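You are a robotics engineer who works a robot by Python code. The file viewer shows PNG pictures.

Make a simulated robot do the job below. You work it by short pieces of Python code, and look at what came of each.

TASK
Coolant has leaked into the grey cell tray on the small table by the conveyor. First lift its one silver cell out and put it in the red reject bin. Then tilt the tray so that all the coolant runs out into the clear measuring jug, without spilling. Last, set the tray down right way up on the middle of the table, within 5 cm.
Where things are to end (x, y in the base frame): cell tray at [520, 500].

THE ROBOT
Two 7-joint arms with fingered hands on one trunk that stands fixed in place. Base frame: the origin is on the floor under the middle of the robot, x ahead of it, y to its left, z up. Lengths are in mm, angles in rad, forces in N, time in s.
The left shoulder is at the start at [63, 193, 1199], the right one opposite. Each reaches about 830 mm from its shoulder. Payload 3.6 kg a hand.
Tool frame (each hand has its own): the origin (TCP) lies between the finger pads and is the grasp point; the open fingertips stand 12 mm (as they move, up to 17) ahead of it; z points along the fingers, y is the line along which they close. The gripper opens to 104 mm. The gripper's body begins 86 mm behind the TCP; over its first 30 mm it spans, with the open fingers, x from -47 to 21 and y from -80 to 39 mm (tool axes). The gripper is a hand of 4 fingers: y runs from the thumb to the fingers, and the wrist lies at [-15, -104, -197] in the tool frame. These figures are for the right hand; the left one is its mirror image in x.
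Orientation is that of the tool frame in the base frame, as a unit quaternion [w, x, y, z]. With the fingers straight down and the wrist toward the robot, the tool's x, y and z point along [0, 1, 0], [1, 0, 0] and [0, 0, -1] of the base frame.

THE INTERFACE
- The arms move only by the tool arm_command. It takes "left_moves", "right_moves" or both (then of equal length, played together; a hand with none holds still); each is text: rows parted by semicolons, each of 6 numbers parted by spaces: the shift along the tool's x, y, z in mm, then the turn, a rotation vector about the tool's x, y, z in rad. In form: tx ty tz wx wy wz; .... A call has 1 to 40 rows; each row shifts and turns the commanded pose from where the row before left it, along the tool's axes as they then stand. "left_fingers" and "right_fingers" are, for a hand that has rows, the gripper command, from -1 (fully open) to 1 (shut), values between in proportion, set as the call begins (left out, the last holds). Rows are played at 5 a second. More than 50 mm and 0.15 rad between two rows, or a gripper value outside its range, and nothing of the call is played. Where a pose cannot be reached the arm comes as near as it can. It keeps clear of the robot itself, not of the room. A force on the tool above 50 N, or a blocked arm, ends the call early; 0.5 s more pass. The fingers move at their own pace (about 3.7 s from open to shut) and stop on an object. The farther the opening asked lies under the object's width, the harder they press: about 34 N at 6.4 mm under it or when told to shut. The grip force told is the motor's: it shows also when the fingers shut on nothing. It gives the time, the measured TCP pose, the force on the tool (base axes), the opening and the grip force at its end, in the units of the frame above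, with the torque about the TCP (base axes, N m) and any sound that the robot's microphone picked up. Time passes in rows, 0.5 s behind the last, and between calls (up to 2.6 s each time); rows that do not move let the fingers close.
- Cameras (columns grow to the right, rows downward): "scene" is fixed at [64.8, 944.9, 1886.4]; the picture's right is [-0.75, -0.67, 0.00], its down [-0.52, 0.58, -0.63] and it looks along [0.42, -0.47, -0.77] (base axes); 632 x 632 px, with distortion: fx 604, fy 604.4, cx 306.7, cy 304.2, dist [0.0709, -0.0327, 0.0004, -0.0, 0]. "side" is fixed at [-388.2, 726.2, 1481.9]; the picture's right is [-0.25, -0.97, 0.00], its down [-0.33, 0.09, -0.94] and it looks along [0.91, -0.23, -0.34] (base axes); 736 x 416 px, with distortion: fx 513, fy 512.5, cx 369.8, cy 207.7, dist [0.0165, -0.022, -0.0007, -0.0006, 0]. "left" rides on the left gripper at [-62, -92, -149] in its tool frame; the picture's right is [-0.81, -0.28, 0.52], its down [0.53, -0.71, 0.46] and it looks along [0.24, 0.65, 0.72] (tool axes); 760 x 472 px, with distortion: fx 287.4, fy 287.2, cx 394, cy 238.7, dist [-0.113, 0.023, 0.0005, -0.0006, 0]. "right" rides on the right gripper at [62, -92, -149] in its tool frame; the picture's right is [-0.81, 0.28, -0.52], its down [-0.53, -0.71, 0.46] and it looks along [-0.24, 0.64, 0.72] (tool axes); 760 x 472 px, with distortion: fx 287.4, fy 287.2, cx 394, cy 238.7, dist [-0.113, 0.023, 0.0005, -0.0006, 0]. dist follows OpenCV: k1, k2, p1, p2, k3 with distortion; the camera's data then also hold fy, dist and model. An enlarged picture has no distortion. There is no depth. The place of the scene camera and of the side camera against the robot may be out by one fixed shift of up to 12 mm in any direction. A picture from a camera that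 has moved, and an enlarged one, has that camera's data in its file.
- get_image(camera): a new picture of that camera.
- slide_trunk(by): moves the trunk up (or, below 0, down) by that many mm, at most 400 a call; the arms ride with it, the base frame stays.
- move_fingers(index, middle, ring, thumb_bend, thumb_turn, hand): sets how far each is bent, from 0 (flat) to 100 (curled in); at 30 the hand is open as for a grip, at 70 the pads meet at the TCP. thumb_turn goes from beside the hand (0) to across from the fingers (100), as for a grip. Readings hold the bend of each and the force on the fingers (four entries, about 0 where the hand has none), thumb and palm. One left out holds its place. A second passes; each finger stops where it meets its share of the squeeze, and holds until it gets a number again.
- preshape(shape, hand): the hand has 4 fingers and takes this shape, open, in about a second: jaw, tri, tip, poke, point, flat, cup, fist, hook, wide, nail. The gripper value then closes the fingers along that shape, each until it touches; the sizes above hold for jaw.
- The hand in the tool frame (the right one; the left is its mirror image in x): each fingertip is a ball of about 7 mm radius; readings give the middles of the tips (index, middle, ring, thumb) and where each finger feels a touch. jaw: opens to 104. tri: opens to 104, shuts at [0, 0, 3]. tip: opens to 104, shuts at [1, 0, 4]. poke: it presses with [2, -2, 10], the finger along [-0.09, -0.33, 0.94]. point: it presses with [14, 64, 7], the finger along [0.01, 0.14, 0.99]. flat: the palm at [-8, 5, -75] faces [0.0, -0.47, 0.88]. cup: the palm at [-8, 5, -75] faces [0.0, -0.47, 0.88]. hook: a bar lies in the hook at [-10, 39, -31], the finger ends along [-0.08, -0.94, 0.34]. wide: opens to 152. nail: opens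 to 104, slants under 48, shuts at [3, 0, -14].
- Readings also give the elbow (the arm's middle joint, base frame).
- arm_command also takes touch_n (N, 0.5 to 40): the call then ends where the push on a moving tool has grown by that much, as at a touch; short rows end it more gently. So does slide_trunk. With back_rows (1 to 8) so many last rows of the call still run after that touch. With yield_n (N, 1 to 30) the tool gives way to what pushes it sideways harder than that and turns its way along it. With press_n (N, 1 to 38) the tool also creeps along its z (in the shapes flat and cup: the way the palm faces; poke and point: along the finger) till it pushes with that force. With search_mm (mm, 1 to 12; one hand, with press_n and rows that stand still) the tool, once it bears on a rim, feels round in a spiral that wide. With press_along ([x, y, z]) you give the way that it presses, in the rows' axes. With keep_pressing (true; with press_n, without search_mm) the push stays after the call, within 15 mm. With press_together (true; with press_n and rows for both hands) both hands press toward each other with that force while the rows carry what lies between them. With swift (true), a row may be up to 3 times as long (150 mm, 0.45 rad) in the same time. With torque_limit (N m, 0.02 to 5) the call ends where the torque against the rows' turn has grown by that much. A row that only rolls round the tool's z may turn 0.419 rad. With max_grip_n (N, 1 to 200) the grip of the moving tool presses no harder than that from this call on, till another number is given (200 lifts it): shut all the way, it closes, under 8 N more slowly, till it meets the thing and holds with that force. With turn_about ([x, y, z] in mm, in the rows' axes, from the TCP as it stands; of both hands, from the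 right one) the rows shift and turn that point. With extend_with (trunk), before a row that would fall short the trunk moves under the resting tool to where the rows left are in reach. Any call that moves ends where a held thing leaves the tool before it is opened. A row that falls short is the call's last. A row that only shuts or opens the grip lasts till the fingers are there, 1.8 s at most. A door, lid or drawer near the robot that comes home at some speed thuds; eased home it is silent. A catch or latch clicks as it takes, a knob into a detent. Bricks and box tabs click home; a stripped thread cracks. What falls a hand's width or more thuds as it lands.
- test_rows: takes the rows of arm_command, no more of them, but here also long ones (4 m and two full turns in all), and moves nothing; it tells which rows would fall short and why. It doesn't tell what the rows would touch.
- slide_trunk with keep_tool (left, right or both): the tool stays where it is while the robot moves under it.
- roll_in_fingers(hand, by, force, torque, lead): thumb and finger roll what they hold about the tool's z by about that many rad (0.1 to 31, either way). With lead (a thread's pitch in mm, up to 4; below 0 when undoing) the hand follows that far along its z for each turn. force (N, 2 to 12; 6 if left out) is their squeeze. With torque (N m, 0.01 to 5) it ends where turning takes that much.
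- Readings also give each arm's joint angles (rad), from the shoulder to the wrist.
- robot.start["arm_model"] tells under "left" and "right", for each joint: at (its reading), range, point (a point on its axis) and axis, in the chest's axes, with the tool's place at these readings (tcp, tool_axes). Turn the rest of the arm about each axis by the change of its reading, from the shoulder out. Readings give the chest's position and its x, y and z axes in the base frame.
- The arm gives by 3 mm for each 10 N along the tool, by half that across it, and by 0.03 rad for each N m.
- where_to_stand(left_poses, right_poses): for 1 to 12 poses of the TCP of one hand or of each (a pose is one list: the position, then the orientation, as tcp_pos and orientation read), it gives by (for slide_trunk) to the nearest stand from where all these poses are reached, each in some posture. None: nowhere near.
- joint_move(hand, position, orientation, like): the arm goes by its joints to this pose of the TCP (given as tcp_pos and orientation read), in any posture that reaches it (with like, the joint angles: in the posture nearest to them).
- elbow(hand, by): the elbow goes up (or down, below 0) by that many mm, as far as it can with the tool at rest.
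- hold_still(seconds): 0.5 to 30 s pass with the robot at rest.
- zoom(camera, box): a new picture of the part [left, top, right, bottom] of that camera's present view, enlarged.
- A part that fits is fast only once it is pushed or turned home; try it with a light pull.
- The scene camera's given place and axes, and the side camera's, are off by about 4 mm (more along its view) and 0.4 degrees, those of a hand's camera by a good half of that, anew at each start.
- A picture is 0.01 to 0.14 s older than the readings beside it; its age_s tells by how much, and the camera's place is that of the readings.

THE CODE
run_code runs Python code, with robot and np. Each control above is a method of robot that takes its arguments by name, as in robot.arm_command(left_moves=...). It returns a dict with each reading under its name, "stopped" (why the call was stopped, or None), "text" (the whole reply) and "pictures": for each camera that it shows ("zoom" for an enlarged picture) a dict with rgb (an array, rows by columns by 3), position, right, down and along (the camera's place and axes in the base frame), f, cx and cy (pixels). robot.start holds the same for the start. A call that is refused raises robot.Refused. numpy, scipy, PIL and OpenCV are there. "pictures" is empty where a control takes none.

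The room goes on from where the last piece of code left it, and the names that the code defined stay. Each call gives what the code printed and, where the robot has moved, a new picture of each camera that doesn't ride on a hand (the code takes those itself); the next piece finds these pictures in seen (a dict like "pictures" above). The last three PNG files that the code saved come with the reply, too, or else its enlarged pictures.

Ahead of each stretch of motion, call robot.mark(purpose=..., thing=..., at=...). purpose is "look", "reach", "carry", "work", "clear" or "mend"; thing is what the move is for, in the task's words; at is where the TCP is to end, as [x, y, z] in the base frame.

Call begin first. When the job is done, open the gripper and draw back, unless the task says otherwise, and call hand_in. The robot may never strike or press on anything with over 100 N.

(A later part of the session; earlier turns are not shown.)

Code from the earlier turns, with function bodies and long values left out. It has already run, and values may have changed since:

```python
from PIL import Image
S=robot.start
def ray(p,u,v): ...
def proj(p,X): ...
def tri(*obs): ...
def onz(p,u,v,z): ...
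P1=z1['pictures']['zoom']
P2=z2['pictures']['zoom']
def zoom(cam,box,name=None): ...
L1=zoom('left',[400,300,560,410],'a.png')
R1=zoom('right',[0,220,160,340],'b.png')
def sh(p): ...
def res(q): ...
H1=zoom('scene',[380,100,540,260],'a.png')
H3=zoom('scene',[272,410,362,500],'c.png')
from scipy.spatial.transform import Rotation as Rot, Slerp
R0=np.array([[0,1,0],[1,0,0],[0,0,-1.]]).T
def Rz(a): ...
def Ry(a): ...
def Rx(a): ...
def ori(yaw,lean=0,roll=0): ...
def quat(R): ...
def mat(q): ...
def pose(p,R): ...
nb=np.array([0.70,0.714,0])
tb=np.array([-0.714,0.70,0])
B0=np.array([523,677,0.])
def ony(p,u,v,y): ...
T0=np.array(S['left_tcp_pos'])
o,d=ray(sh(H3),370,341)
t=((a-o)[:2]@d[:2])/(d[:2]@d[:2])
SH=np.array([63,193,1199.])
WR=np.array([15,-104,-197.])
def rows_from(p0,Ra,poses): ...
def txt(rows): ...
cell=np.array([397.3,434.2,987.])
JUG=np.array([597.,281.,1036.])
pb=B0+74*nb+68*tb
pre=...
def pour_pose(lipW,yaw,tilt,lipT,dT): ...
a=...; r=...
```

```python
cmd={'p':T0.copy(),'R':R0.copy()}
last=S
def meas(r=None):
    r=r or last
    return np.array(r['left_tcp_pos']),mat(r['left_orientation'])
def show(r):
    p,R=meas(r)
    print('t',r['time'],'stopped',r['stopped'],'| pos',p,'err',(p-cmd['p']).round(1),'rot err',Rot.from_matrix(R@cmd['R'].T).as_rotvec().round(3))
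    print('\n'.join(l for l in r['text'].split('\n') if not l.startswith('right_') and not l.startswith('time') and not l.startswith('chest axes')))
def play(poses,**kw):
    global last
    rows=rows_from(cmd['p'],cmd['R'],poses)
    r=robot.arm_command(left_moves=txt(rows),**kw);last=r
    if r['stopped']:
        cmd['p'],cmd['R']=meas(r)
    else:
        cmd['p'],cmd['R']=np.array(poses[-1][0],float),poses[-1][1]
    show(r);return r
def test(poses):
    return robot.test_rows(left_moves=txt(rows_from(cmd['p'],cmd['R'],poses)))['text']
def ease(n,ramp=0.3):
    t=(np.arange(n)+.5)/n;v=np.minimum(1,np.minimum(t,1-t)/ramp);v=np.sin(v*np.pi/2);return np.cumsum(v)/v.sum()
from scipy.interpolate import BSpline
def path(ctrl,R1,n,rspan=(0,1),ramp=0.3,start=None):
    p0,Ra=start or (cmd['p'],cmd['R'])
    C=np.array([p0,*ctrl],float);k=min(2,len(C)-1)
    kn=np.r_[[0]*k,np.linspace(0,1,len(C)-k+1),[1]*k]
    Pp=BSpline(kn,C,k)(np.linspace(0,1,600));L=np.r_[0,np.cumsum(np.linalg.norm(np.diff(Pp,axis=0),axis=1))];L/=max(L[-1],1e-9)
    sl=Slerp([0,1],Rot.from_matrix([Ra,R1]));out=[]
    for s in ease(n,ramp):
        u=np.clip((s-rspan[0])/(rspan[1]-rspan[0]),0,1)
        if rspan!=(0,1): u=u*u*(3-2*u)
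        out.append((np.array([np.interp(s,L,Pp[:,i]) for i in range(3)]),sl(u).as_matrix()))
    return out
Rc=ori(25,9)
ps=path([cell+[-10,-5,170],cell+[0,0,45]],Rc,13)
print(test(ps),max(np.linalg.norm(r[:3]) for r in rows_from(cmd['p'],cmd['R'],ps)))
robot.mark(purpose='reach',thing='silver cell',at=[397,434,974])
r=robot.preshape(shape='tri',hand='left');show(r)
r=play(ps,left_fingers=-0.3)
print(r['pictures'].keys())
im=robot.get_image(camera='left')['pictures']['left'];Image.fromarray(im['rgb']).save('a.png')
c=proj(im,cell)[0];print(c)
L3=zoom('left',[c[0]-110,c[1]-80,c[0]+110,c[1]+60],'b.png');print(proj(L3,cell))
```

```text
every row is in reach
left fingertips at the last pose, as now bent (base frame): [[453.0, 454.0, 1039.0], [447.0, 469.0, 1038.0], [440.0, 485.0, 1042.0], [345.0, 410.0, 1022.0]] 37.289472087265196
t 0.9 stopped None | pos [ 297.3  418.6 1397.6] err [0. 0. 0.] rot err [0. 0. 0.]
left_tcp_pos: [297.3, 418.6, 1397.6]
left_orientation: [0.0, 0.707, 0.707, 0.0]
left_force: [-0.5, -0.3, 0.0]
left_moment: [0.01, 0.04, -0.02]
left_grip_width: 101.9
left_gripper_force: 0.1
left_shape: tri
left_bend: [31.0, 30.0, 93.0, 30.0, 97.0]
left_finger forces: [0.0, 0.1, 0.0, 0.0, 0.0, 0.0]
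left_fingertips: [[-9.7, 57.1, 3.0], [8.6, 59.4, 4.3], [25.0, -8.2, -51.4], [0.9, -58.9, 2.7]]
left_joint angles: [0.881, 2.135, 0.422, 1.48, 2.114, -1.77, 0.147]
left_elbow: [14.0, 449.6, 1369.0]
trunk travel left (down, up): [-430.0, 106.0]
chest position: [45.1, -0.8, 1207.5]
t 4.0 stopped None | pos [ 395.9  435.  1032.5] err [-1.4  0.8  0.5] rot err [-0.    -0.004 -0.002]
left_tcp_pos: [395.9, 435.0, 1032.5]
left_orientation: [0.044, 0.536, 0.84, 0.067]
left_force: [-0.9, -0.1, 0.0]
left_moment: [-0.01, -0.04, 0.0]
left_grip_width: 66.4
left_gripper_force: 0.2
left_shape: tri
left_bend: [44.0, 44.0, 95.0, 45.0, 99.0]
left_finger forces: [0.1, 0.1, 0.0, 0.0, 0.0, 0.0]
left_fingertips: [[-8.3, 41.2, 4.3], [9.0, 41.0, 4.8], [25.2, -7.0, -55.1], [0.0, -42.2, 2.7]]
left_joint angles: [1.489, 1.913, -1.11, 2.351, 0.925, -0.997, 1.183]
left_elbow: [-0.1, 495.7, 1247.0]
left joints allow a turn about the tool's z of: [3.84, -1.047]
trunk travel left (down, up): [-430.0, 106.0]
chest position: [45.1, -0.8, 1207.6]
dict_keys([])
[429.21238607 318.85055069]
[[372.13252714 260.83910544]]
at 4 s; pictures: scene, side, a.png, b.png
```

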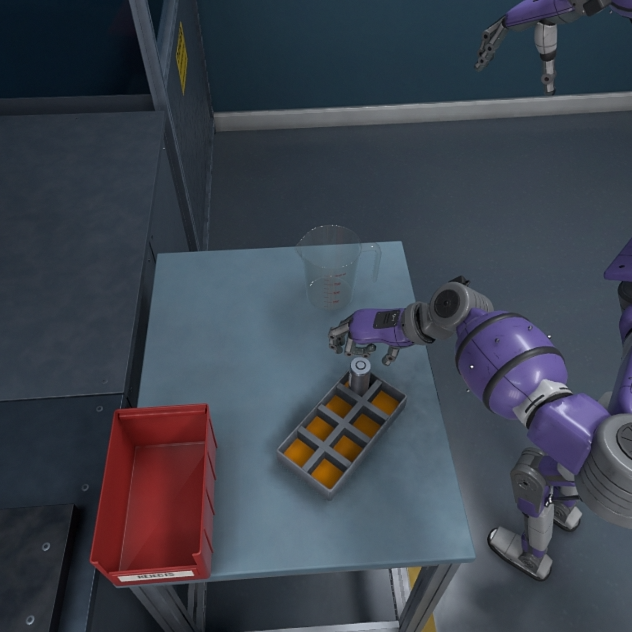

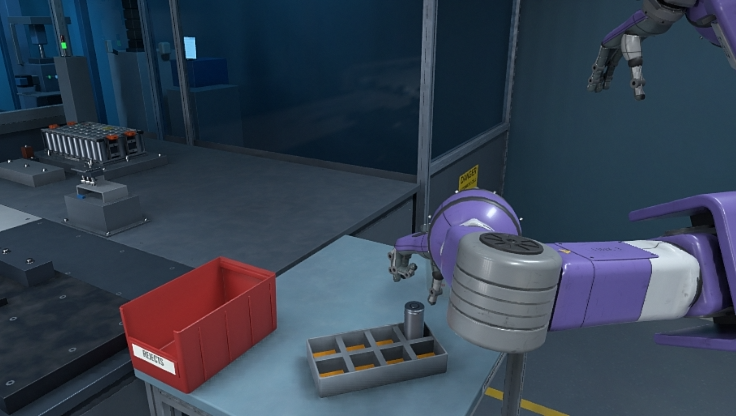

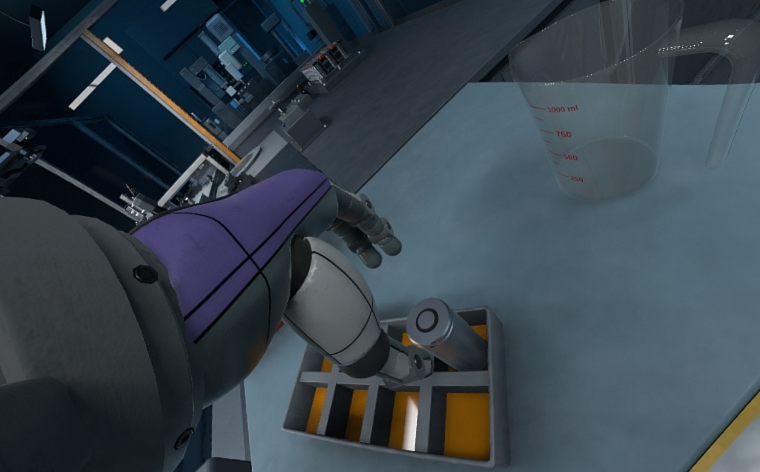

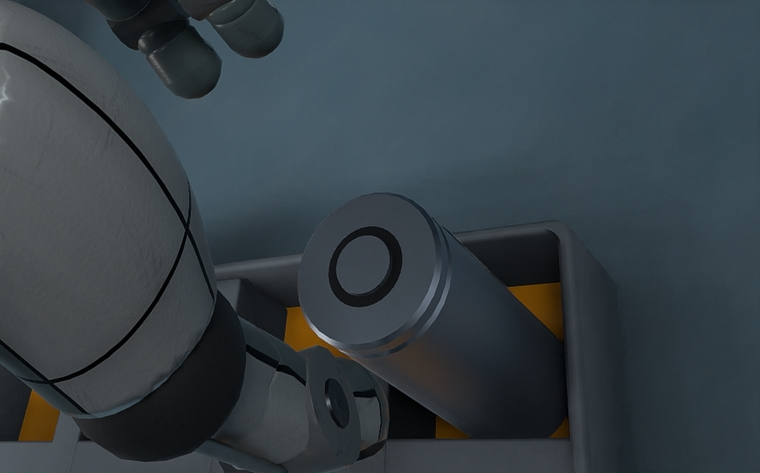

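```python
print(tri((L3,366,266),(L1,373,86),(R1,172,138)), tri((L3,366,266),(sh(P1),378,81),(sh(P2),493,81)))
p,R=meas();print(proj(L3,[p+R@np.array(t) for t in last['left_fingertips']]))
L4=zoom('left',[270,290,530,471],'a.png');L5=zoom('left',[480,0,759,210],'b.png')
print(proj(L4,[[416.3,631.3,934],[300.7,626.7,934],[311.8,400.6,934],[429.5,405.5,934],[311.8,400.6,897],[429.5,405.5,897]]))
```

```text
(array([396.9, 434.3, 987.6]), [1.4, 1.1, 0.8]) (array([396.2, 435.2, 987.5]), [0.3, 2.7, 2.5])
[[248.60376012  17.12260147]
 [190.41502476  57.73363411]
 [-37.43433565 183.57991343]
 [335.69554453 388.71281042]]
[[175.04687409  96.70976806]
 [ 94.25674325 355.82764206]
 [620.53906709 445.968793  ]
 [589.05723161  35.59181189]
 [659.15030019 451.00005686]
 [620.17131101  73.82586752]]
at 4 s; pictures: a.png, b.png
```

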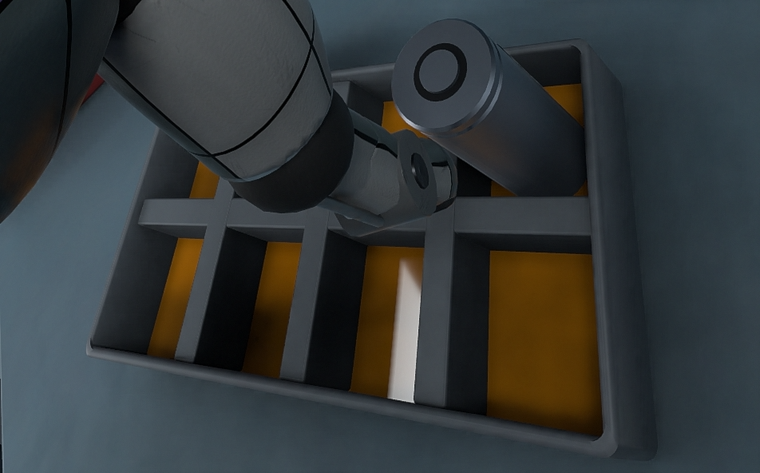

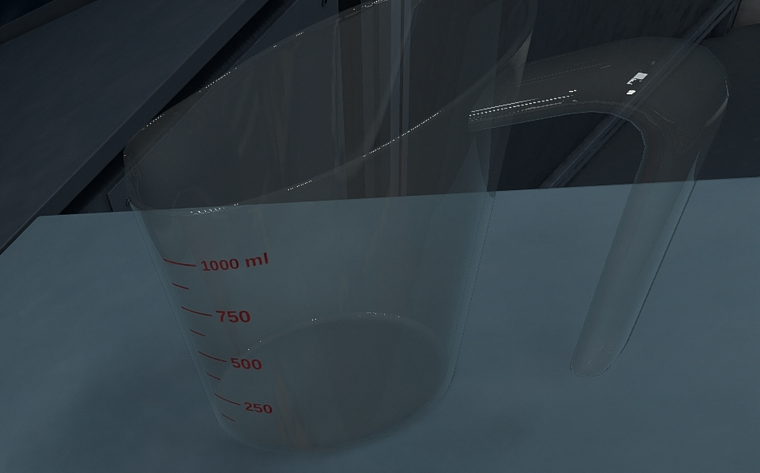

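```python
cell=np.array([396.7,434.7,987.])
g=cell+[0.8,-0.5,-14]
r=play(path([g],Rc,5))
r=play([(g,Rc)]*4,left_fingers=1,max_grip_n=20)
Image.fromarray(robot.get_image(camera='left')['pictures']['left']['rgb']).save('a.png')
zoom('side',[340,240,500,380],'b.png')
```

```text
t 5.4 stopped None | pos [397.4 434.8 973. ] err [-0.1  0.6  0. ] rot err [-0.    -0.004 -0.002]
left_tcp_pos: [397.4, 434.8, 973.0]
left_orientation: [0.044, 0.536, 0.84, 0.067]
left_force: [0.5, 1.0, 0.3]
left_moment: [-0.04, 0.01, -0.01]
left_grip_width: 66.4
left_gripper_force: 0.0
left_shape: tri
left_bend: [44.0, 44.0, 95.0, 45.0, 99.0]
left_finger forces: [0.0, 0.1, 0.1, 0.1, 0.0, 0.0]
left_fingertips: [[-8.3, 41.2, 4.3], [9.0, 41.0, 4.8], [25.2, -7.0, -55.1], [0.0, -42.2, 2.7]]
left_joint angles: [1.422, 1.864, -1.272, 2.33, 0.67, -0.904, 1.353]
left_elbow: [14.6, 499.3, 1241.9]
left joints allow a turn about the tool's z of: [0.524, -1.92]
trunk travel left (down, up): [-430.0, 106.0]
chest position: [45.0, -0.8, 1207.6]
t 8.1 stopped None | pos [397.3 434.7 973.2] err [-0.2  0.5  0.2] rot err [-0.001 -0.001 -0.001]
left_tcp_pos: [397.3, 434.7, 973.2]
left_orientation: [0.043, 0.536, 0.841, 0.066]
left_force: [-0.1, 0.0, -0.9]
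left_mean force: [-0.05, 0.1, 0.1]
left_moment: [-0.02, 0.04, -0.02]
left_grip_width: 27.9
left_gripper_force: 14.7
left_shape: tri
left_bend: [59.0, 61.0, 100.0, 58.0, 100.0]
left_finger forces: [6.9, 6.7, 0.1, 0.0, 14.5, 0.0]
left_fingertips: [[-9.0, 19.8, 4.1], [9.2, 19.8, 4.2], [24.9, -7.4, -63.2], [0.9, -24.3, 2.7]]
left_touch: [[-6.6, 16.0, 3.1], [7.9, 14.6, 3.4], -, [0.8, -19.0, 3.9]]
left_joint angles: [1.422, 1.864, -1.271, 2.33, 0.674, -0.904, 1.351]
left_elbow: [14.6, 499.3, 1241.9]
left joints allow a turn about the tool's z of: [0.524, -1.92]
trunk travel left (down, up): [-430.0, 106.0]
chest position: [45.1, -0.8, 1207.6]
at 8 s; pictures: scene, side, a.png, b.png
```

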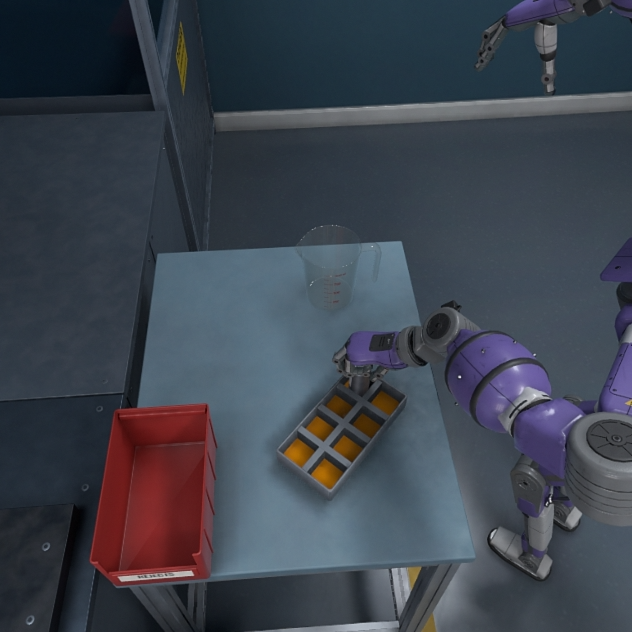

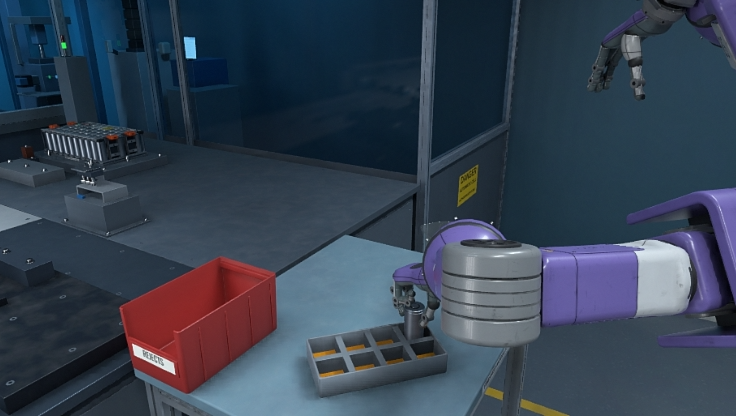

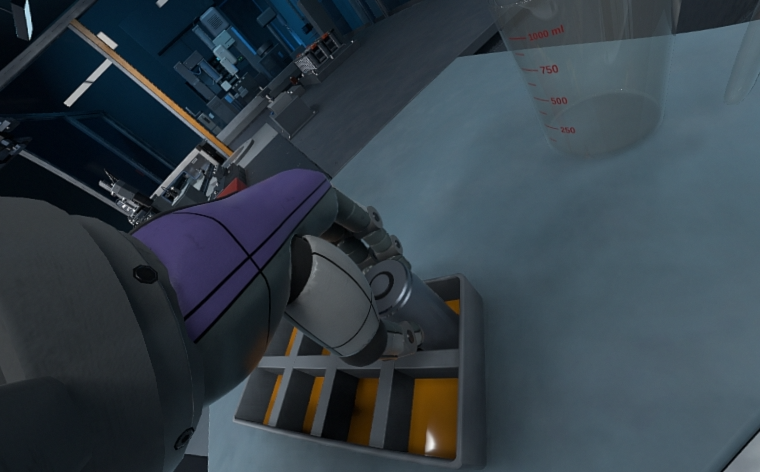

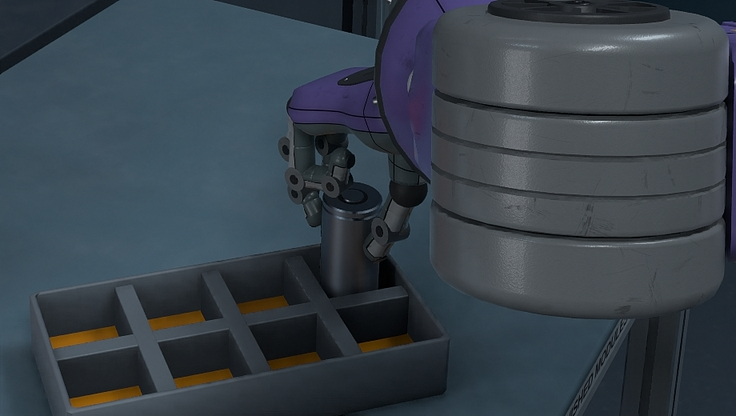

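```python
pb=B0+76*nb+70*tb
Rb=ori(50,16)
ps=path([g+[0,0,90],g+[0,10,160],pb+[-25,-65,1135],pb+[0,0,1115]],Rb,19,rspan=(0.14,1))
print(test(ps+[(pb+[0,0,972],Rb)]))
print(np.array([p for p,R in ps]).round())
robot.mark(purpose='carry',thing='silver cell',at=[float(pb[0]),float(pb[1]),975])
r=play(ps)
Image.fromarray(robot.get_image(camera='left')['pictures']['left']['rgb']).save('a.png')
im=robot.get_image(camera='left')['pictures']['left']
Q1=zoom('side',[90,170,330,400],'b.png');Q2=zoom('scene',[40,350,290,600],'c.png')
```

```text
every row is in reach
left fingertips at the last pose, as now bent (base frame): [[546.0, 791.0, 974.0], [532.0, 802.0, 974.0], [491.0, 779.0, 1031.0], [512.0, 764.0, 963.0]]
[[ 397.  434.  978.]
 [ 398.  434.  991.]
 [ 397.  434. 1013.]
 [ 398.  435. 1040.]
 [ 397.  437. 1072.]
 [ 398.  442. 1105.]
 [ 408.  469. 1122.]
 [ 419.  500. 1129.]
 [ 431.  531. 1132.]
 [ 443.  563. 1134.]
 [ 455.  594. 1134.]
 [ 467.  626. 1134.]
 [ 479.  657. 1133.]
 [ 491.  689. 1131.]
 [ 502.  718. 1127.]
 [ 512.  744. 1124.]
 [ 520.  764. 1119.]
 [ 525.  776. 1116.]
 [ 526.  780. 1115.]]
t 12.3 stopped None | pos [ 525.6  781.4 1114.7] err [-0.6  1.1 -0.3] rot err [-0.007 -0.002 -0.001]
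left_tcp_pos: [525.6, 781.4, 1114.7]
left_orientation: [0.05, 0.339, 0.931, 0.128]
left_force: [0.0, 0.1, -1.6]
left_moment: [0.0, -0.04, 0.05]
left_grip_width: 25.6
left_gripper_force: 20.1
left_shape: tri
left_bend: [60.0, 61.0, 100.0, 58.0, 100.0]
left_finger forces: [10.2, 8.7, 0.1, 0.1, 19.5, 0.1]
left_fingertips: [[-9.0, 19.8, 4.1], [8.6, 19.5, 3.8], [24.9, -4.6, -65.6], [-0.9, -24.0, 2.7]]
left_touch: [[-7.2, 16.1, 3.1], [7.1, 14.3, 1.9], -, [-1.6, -20.0, 3.3]]
left_joint angles: [1.988, 1.065, -0.693, 0.394, 0.688, -0.93, 0.087]
left_elbow: [230.3, 458.8, 1212.1]
left joints allow a turn about the tool's z of: [0.0, -0.349]
trunk travel left (down, up): [-430.0, 106.0]
chest position: [45.2, -0.6, 1207.5]
at 12 s; pictures: scene, side, a.png, b.png, c.png
```

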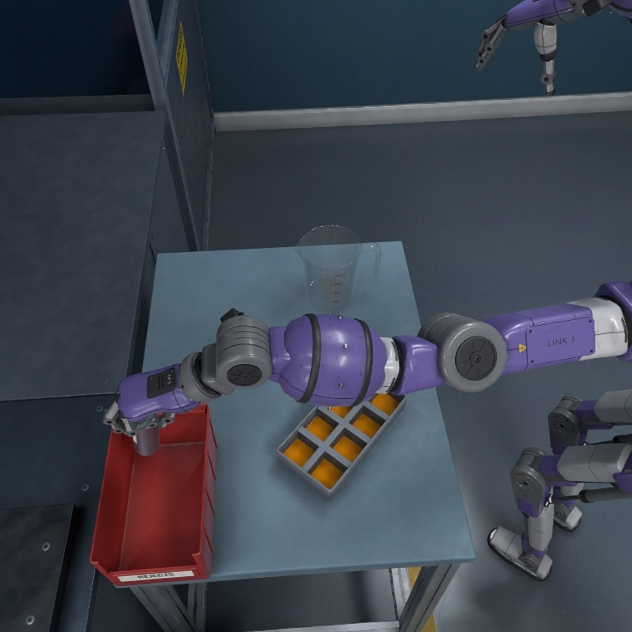

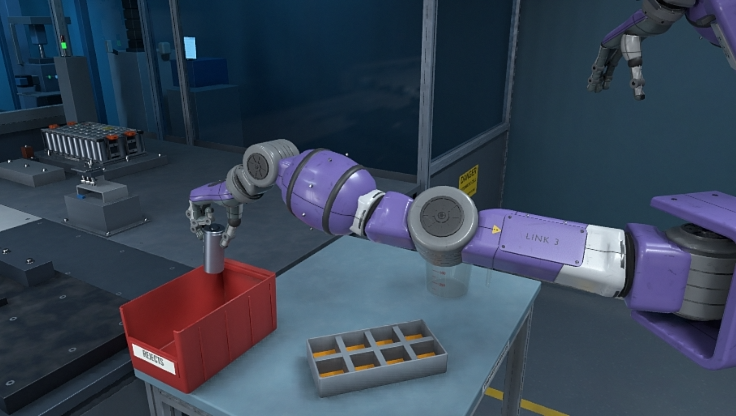

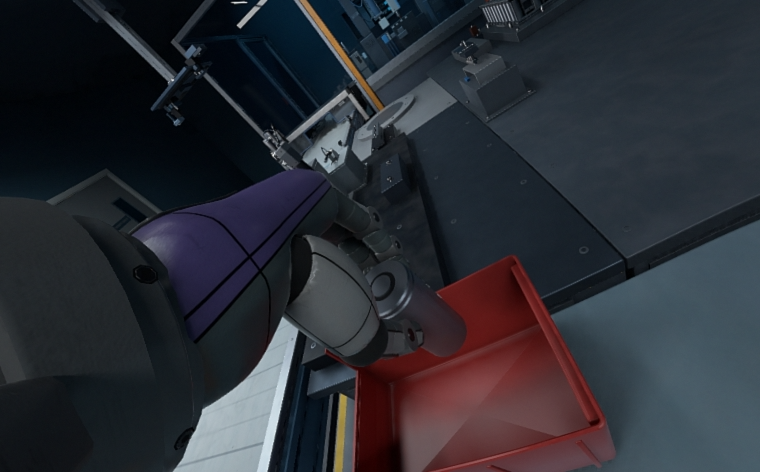

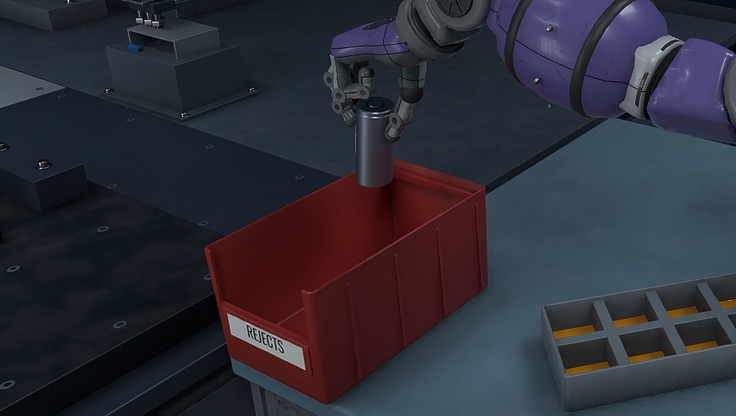

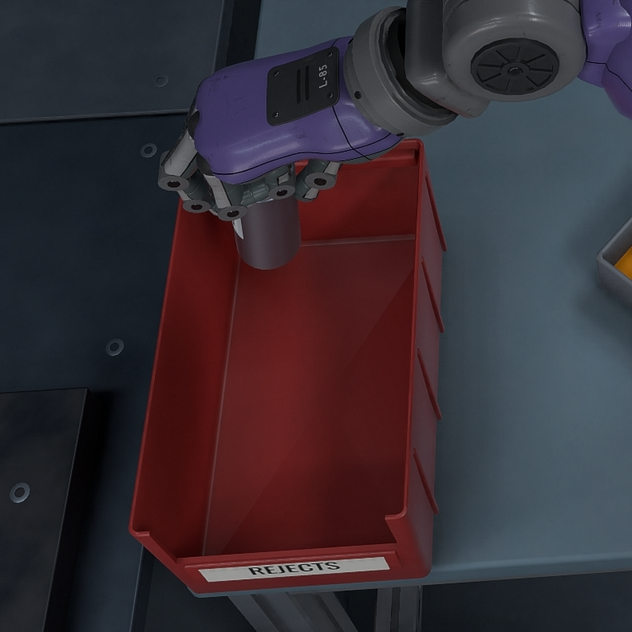

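```python
for uv in [(515,255),(608,427),(500,459)]:
    X=onz(im,*uv,1020);print(X,((X-B0)@nb).round(1),((X-B0)@tb).round(1))
p,R=meas()
def ontool(pic,u,v,x=0):
    o,d=ray(pic,u,v);o=R.T@(o-p);d=R.T@d;X=o+d*(x-o[0])/d[0];W=p+R@X
    return X.round(),round((W-B0)@nb),round(W[2]-p[2])
print(proj(sh(Q1),[p+R@np.array(t) for t in last['left_fingertips']]))
for n,uv in [('ip',(411,120)),('ball',(421,96)),('base',(425,80)),('base2',(428,62)),('flange',(445,58)),('cell bottom',(374,180)),('cell top',(375,105))]:
    print(n,ontool(sh(Q1),*uv))
```

```text
[ 631.5  777.8 1020. ] 147.9 -6.9
[ 524.3  672.  1020. ] -2.7 -4.4
[ 477.2  719.  1020. ] -2.1 62.1
[[365.12562405 105.16725102]
 [353.24041988 111.15004472]
 [367.68703219  66.54447303]
 [393.48593985 124.71411267]]
ip (array([  0., -44., -14.]), 30, 1)
ball (array([  0., -52., -45.]), 14, 29)
base (array([  0., -54., -64.]), 8, 47)
base2 (array([  0., -54., -84.]), 2, 66)
flange (array([  0., -72., -97.]), -19, 74)
cell bottom (array([  0., -10.,  78.]), 88, -78)
cell top (array([ 0.,  1., -9.]), 74, 9)
at 12 s; pictures: none, as the robot has not moved
```

```python
pb=B0+81*nb+66*tb
ps=path([pb+[0,0,990]],Rb,8)
ps2=[(pb+[0,0,z],Rb) for z in np.arange(986,966,-4)]
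t=test(ps+ps2);print(t)
if t.startswith('every'):
    r=play(ps)
    if not r['stopped'] and np.linalg.norm(np.array(r['left_force'])-[0,0,-1.7])<2.5:
        r=play(ps2,touch_n=2.0)
Image.fromarray(robot.get_image(camera='left')['pictures']['left']['rgb']).save('a.png')
Q1=zoom('side',[110,200,310,400],'b.png');Q2=zoom('scene',[70,350,290,600],'c.png')
```

```text
every row is in reach
left fingertips at the last pose, as now bent (base frame): [[552.0, 791.0, 971.0], [538.0, 802.0, 971.0], [499.0, 781.0, 1032.0], [519.0, 764.0, 960.0]]
t 14.3 stopped None | pos [532.3 782.  989.3] err [-0.3  1.  -0.7] rot err [-0.001 -0.003  0.001]
left_tcp_pos: [532.3, 782.0, 989.3]
left_orientation: [0.049, 0.338, 0.931, 0.131]
left_force: [-0.3, -0.3, -2.0]
left_moment: [0.01, 0.0, 0.0]
left_grip_width: 25.5
left_gripper_force: 20.0
left_shape: tri
left_bend: [60.0, 61.0, 100.0, 58.0, 100.0]
left_finger forces: [10.1, 9.1, 0.0, 0.1, 19.7, 0.1]
left_fingertips: [[-9.0, 19.8, 4.1], [8.6, 19.5, 3.8], [24.9, -4.6, -65.6], [-0.9, -24.0, 2.7]]
left_touch: [[-6.5, 16.0, 2.4], [7.3, 14.7, 3.9], -, [-0.9, -20.1, 3.8]]
left_joint angles: [1.651, 1.038, -0.609, 0.351, 0.803, -0.682, 0.134]
left_elbow: [233.2, 454.3, 1158.4]
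left joints allow a turn about the tool's z of: [0.0, -0.349]
trunk travel left (down, up): [-430.0, 106.0]
chest position: [45.2, -0.5, 1207.5]
t 15.8 stopped stopped in row 5 (left hand): the force on the tool changed by as much as was asked; the commanded pose now lies on the row's line, as far along as the tool got | pos [533.1 780.5 976.3] err [0. 0. 0.] rot err [0. 0. 0.]
left_tcp_pos: [533.1, 780.5, 976.3]
left_orientation: [0.048, 0.339, 0.93, 0.129]
left_force: [-0.3, 0.1, -1.8]
left_moment: [0.03, 0.05, 0.03]
left_grip_width: 25.6
left_gripper_force: 19.7
left_shape: tri
left_bend: [60.0, 61.0, 100.0, 58.0, 100.0]
left_finger forces: [10.0, 9.3, 0.0, 0.0, 19.9, 0.1]
left_fingertips: [[-9.0, 19.8, 4.1], [8.6, 19.5, 3.8], [24.9, -4.6, -65.6], [0.0, -24.4, 3.0]]
left_touch: [[-6.0, 16.4, 4.0], [7.5, 15.1, 2.7], -, [-1.0, -20.1, 3.8]]
left_joint angles: [1.634, 1.021, -0.599, 0.319, 0.808, -0.651, 0.12]
left_elbow: [239.5, 448.2, 1154.4]
left joints allow a turn about the tool's z of: [0.0, -0.349]
trunk travel left (down, up): [-430.0, 106.0]
chest position: [45.3, -0.9, 1207.5]
stopped in row 5 (left hand): the force on the tool changed by as much as was asked; the commanded pose now lies on the row's line, as far along as the tool got
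at 16 s; pictures: scene, side, a.png, b.png, c.png
```

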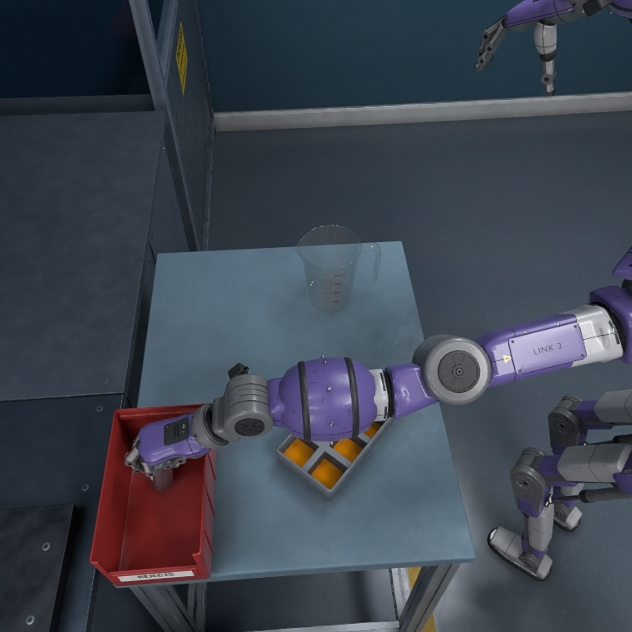

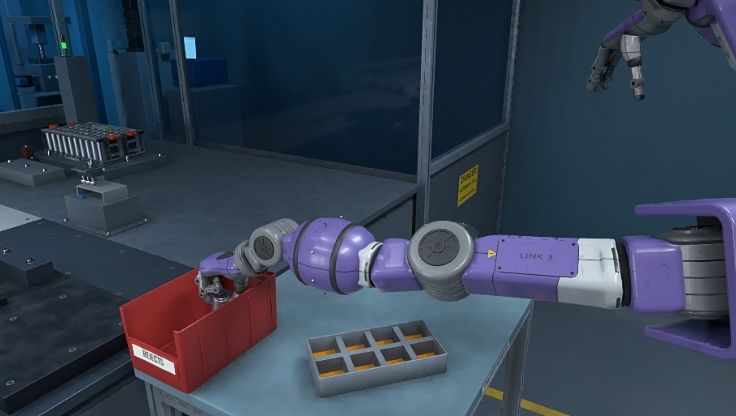

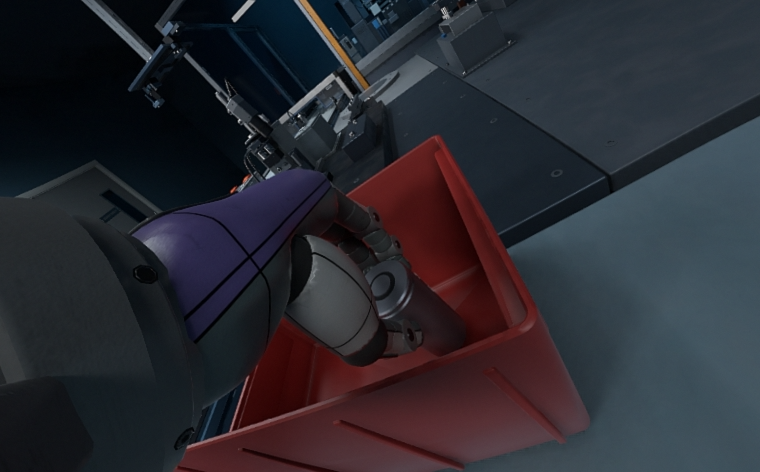

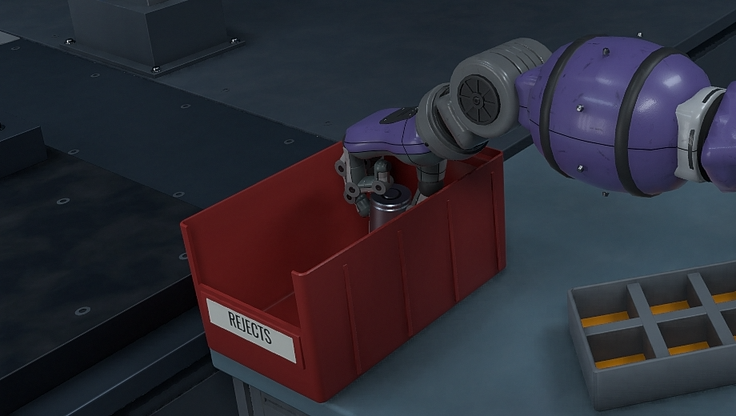

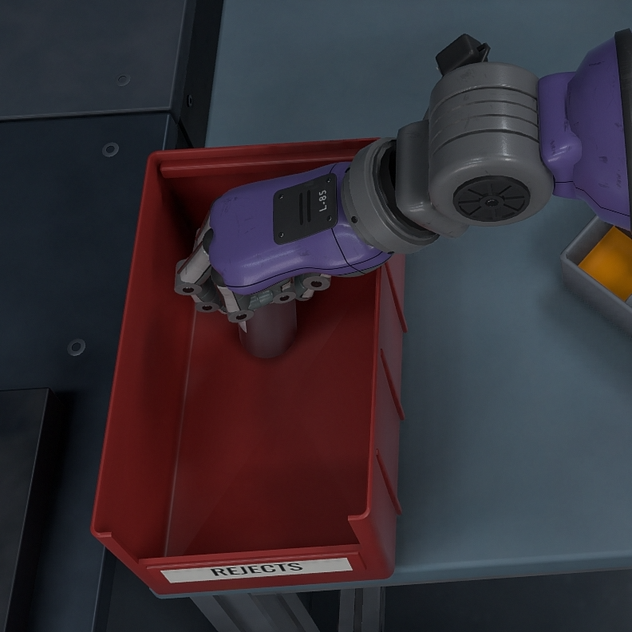

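```python
cmd['p']=pb+[0,0,976.5];cmd['R']=Rb
robot.mark(purpose='clear',thing='silver cell',at=[float(pb[0]),float(pb[1]),1065])
r=play([(cmd['p'],Rb)]*2,left_fingers=-0.06)
if r['left_grip_width']>45 and not r['stopped']:
    r=play(path([pb+[-2,-2,1020],pb+[-6,-10,1065]],Rb,5))
im=robot.get_image(camera='left')['pictures']['left'];Image.fromarray(im['rgb']).save('a.png')
P1b=zoom('scene',[265,345,425,505],'b.png');P2b=zoom('side',[295,300,455,410],'c.png')
```

```text
t 17.4 stopped None | pos [532.8 782.6 977.3] err [0.2 1.6 0.8] rot err [-0.002 -0.    -0.001]
left_tcp_pos: [532.8, 782.6, 977.3]
left_orientation: [0.048, 0.339, 0.93, 0.13]
left_force: [-0.2, 0.3, -0.1]
left_mean force: [0.12, 0.22, -0.44]
left_moment: [-0.01, 0.02, 0.02]
left_grip_width: 56.0
left_gripper_force: 0.1
left_shape: tri
left_bend: [49.0, 48.0, 95.0, 48.0, 100.0]
left_finger forces: [0.0, 0.0, 0.0, 0.0, 0.0, 0.0]
left_fingertips: [[-8.2, 35.1, 4.7], [10.0, 35.5, 4.0], [25.6, -6.9, -55.8], [-0.8, -35.7, 2.3]]
left_joint angles: [1.649, 1.012, -0.597, 0.293, 0.81, -0.642, 0.101]
left_elbow: [240.0, 448.5, 1154.0]
left joints allow a turn about the tool's z of: [0.0, -0.349]
trunk travel left (down, up): [-430.0, 106.0]
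chest position: [45.1, -0.8, 1207.5]
t 18.9 stopped None | pos [ 527.9  771.1 1063.8] err [ 1.3  0.1 -1.2] rot err [-0.002 -0.    -0.001]
left_tcp_pos: [527.9, 771.1, 1063.8]
left_orientation: [0.048, 0.339, 0.93, 0.13]
left_force: [-0.6, 1.1, 0.3]
left_moment: [-0.02, -0.01, -0.02]
left_grip_width: 56.0
left_gripper_force: 0.1
left_shape: tri
left_bend: [49.0, 48.0, 95.0, 48.0, 100.0]
left_finger forces: [0.0, 0.0, 0.1, 0.0, 0.0, 0.0]
left_fingertips: [[-8.2, 35.1, 4.7], [10.0, 35.5, 4.0], [25.6, -6.9, -55.8], [-0.8, -35.7, 2.3]]
left_joint angles: [1.67, 1.141, -0.593, 0.627, 0.73, -0.911, 0.255]
left_elbow: [209.0, 467.9, 1172.8]
left joints allow a turn about the tool's z of: [0.175, -0.698]
trunk travel left (down, up): [-430.0, 106.0]
chest position: [45.1, -0.8, 1207.5]
at 19 s; pictures: scene, side, a.png, b.png, c.png
```

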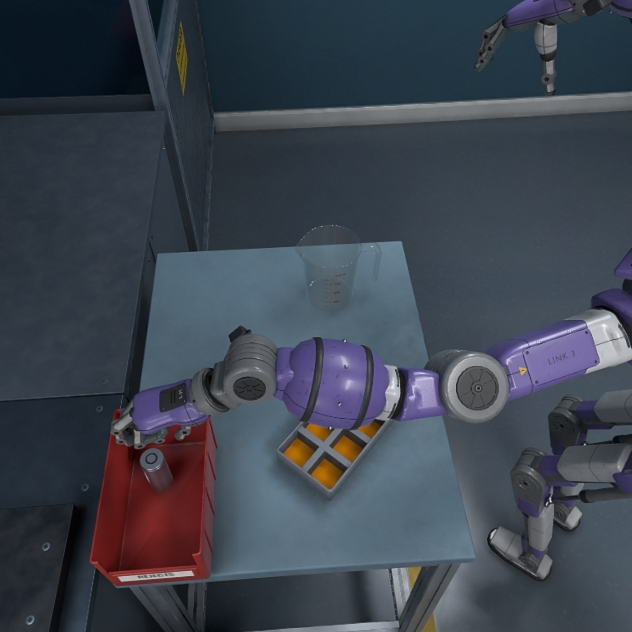

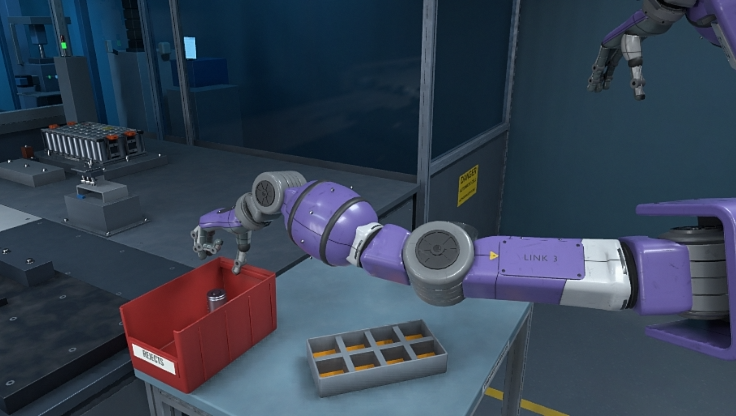

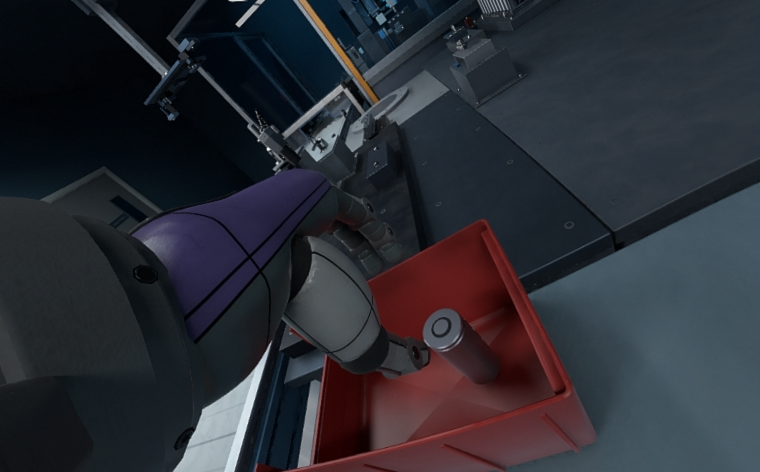

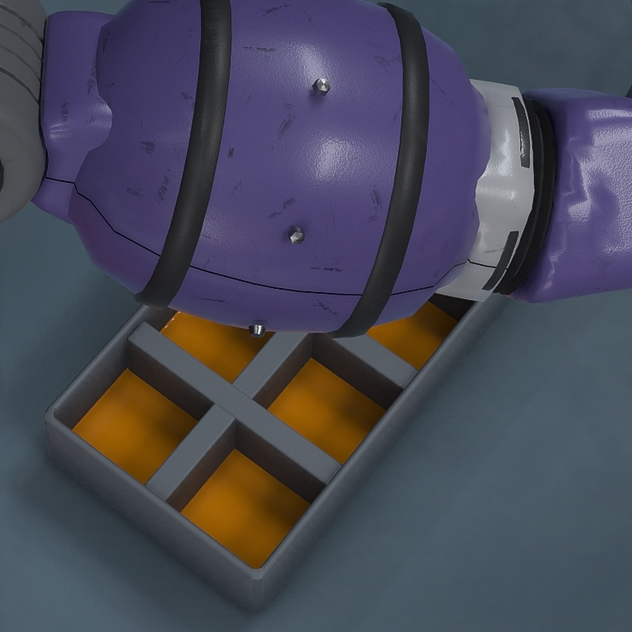

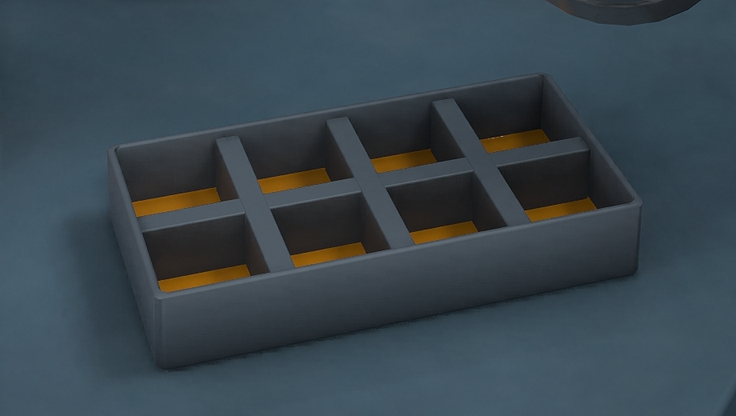

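```python
print([onz(L4,*uv,934) for uv in [(85,353),(614,450),(586,38)]])
TC=np.array([364.3,516.2,0]);Rt=ori(3)
gt=TC+Rt@[-12,0,0]
ps=path([[430,610,1080],gt+[0,10,1050],gt+[0,0,975]],Rt,12,rspan=(0,0.95))
print(test(ps+[(gt+[0,0,912],Rt)]),max(np.linalg.norm(r[:3]) for r in rows_from(cmd['p'],cmd['R'],ps)),max(np.linalg.norm(r[3:]) for r in rows_from(cmd['p'],cmd['R'],ps)))
if max(np.linalg.norm(r[3:]) for r in rows_from(cmd['p'],cmd['R'],ps))>0.145: ps=path([[430,610,1080],gt+[0,10,1050],gt+[0,0,975]],Rt,12)
robot.mark(purpose='reach',thing='grey cell tray',at=[float(gt[0]),float(gt[1]),913])
r=play(ps,left_fingers=-1)
last=robot.preshape(shape='wide',hand='left');show(last)
im=robot.get_image(camera='left')['pictures']['left'];Image.fromarray(im['rgb']).save('a.png')
L6=zoom('left',[260,220,660,471],'b.png');P2b=zoom('side',[290,260,470,410],'c.png')
print(proj(L6,[[416.3,631.3,934],[300.7,626.7,934],[311.8,400.6,934],[429.5,405.5,934]]))
```

```text
[array([300.7, 633.6, 934. ]), array([310.6, 402.4, 934. ]), array([428.6, 406.7, 934. ])]
every row is in reach
left fingertips at the last pose, as now bent (base frame): [[401.0, 498.0, 908.0], [400.0, 515.0, 908.0], [357.0, 529.0, 968.0], [329.0, 502.0, 909.0]] 38.87693674326592 0.143670149470235
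t 21.8 stopped None | pos [366.2 505.3 975.7] err [1.3 1.1 0.7] rot err [-0.006 -0.     0.006]
left_tcp_pos: [366.2, 505.3, 975.7]
left_orientation: [0.002, 0.686, 0.727, -0.002]
left_force: [0.0, -0.8, -0.3]
left_moment: [0.0, 0.03, -0.01]
left_grip_width: 96.5
left_gripper_force: 0.1
left_shape: tri
left_bend: [30.0, 30.0, 95.0, 34.0, 98.0]
left_finger forces: [0.1, 0.0, 0.1, 0.0, 0.0, 0.0]
left_fingertips: [[-8.4, 59.3, 3.0], [8.9, 59.3, 3.7], [25.6, -6.9, -55.8], [-0.2, -59.6, 1.9]]
left_joint angles: [1.251, 2.007, -1.176, 1.981, 1.665, -0.524, 0.11]
left_elbow: [-6.4, 485.7, 1283.4]
left joints allow a turn about the tool's z of: [2.967, 0.0]
trunk travel left (down, up): [-430.0, 106.0]
chest position: [45.8, -0.4, 1208.2]
t 22.8 stopped None | pos [366.1 505.7 975.8] err [1.2 1.5 0.8] rot err [-0.006 -0.     0.006]
left_tcp_pos: [366.1, 505.7, 975.8]
left_orientation: [0.002, 0.686, 0.727, -0.002]
left_force: [-1.0, -0.4, 0.1]
left_moment: [0.02, 0.01, 0.0]
left_grip_width: 151.0
left_gripper_force: 0.1
left_shape: wide
left_bend: [15.0, 17.0, 21.0, 0.0, 100.0]
left_finger forces: [0.1, 0.0, 0.0, 0.0, 0.0, 0.0]
left_fingertips: [[-6.3, 82.2, -13.8], [10.7, 82.0, -12.1], [29.1, 72.9, -10.6], [1.5, -83.1, -14.2]]
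left_joint angles: [1.251, 2.007, -1.176, 1.979, 1.667, -0.524, 0.108]
left_elbow: [-6.4, 485.7, 1283.4]
trunk travel left (down, up): [-430.0, 106.0]
chest position: [45.8, -0.4, 1208.2]
[[ 94.00896651 164.63640022]
 [106.68101058 402.82530024]
 [632.60833131 169.79661206]
 [440.33210816 -53.27527035]]
at 23 s; pictures: scene, side, a.png, b.png, c.png
```

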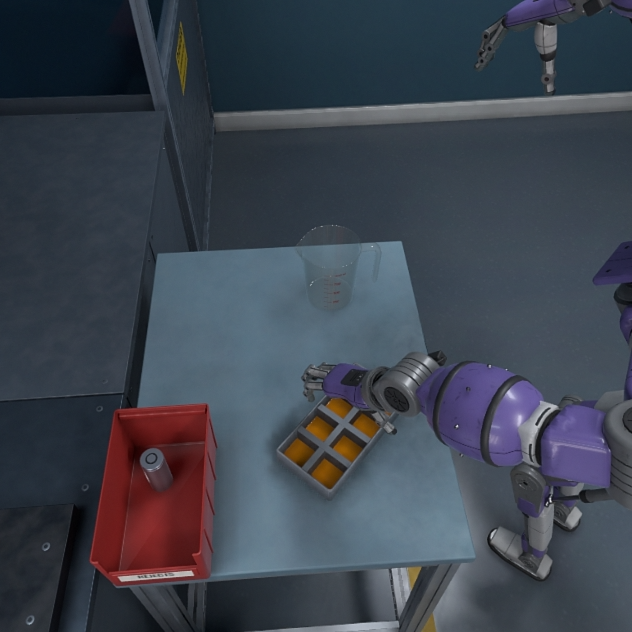

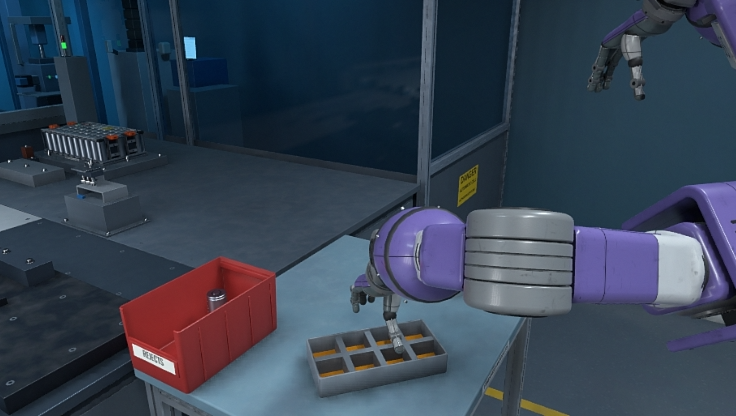

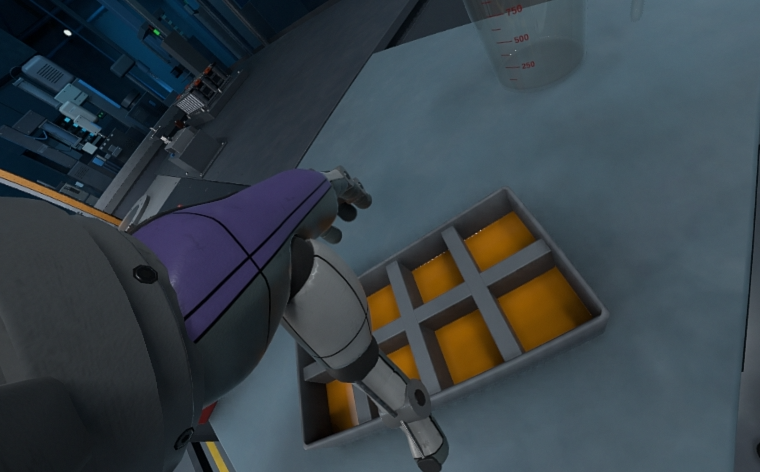

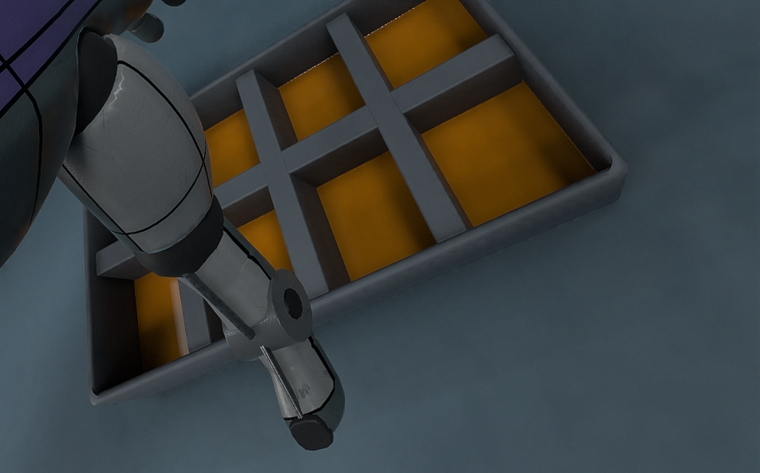

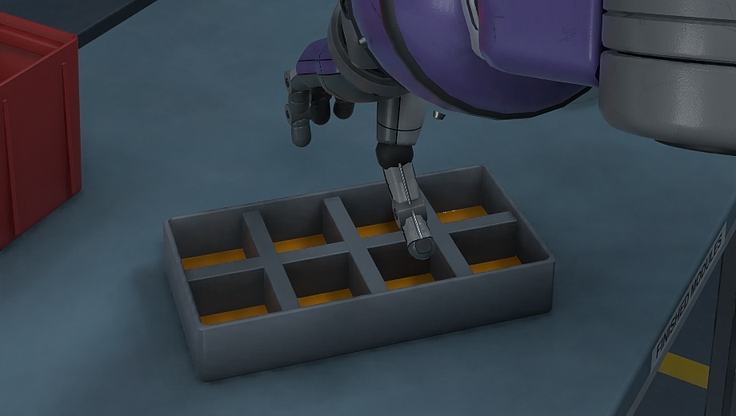

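```python
L7=zoom('left',[440,170,660,340],'a.png')
H4=zoom('scene',[295,345,405,455],'b.png')
rt2=robot.get_image(camera='right')['pictures']['right'];Image.fromarray(rt2['rgb']).save('c.png')
print('NL',tri((L6,90,403),(L4,85,353),(sh(P1),257,581)),onz(L6,90,403,934))
print('NR',tri((L6,626,167),(L4,614,450),(L1,554,244),(R1,70,430)),onz(L6,626,167,934))
```

```text
NL (array([300.8, 628.7, 939.3]), [2.0, 1.3, 1.4]) [302.8 636.6 934. ]
NR (array([311.8, 401.2, 934.7]), [1.4, 1.5, 0.6, 0.9]) [313.2 401.6 934. ]
at 23 s; pictures: a.png, b.png, c.png
```

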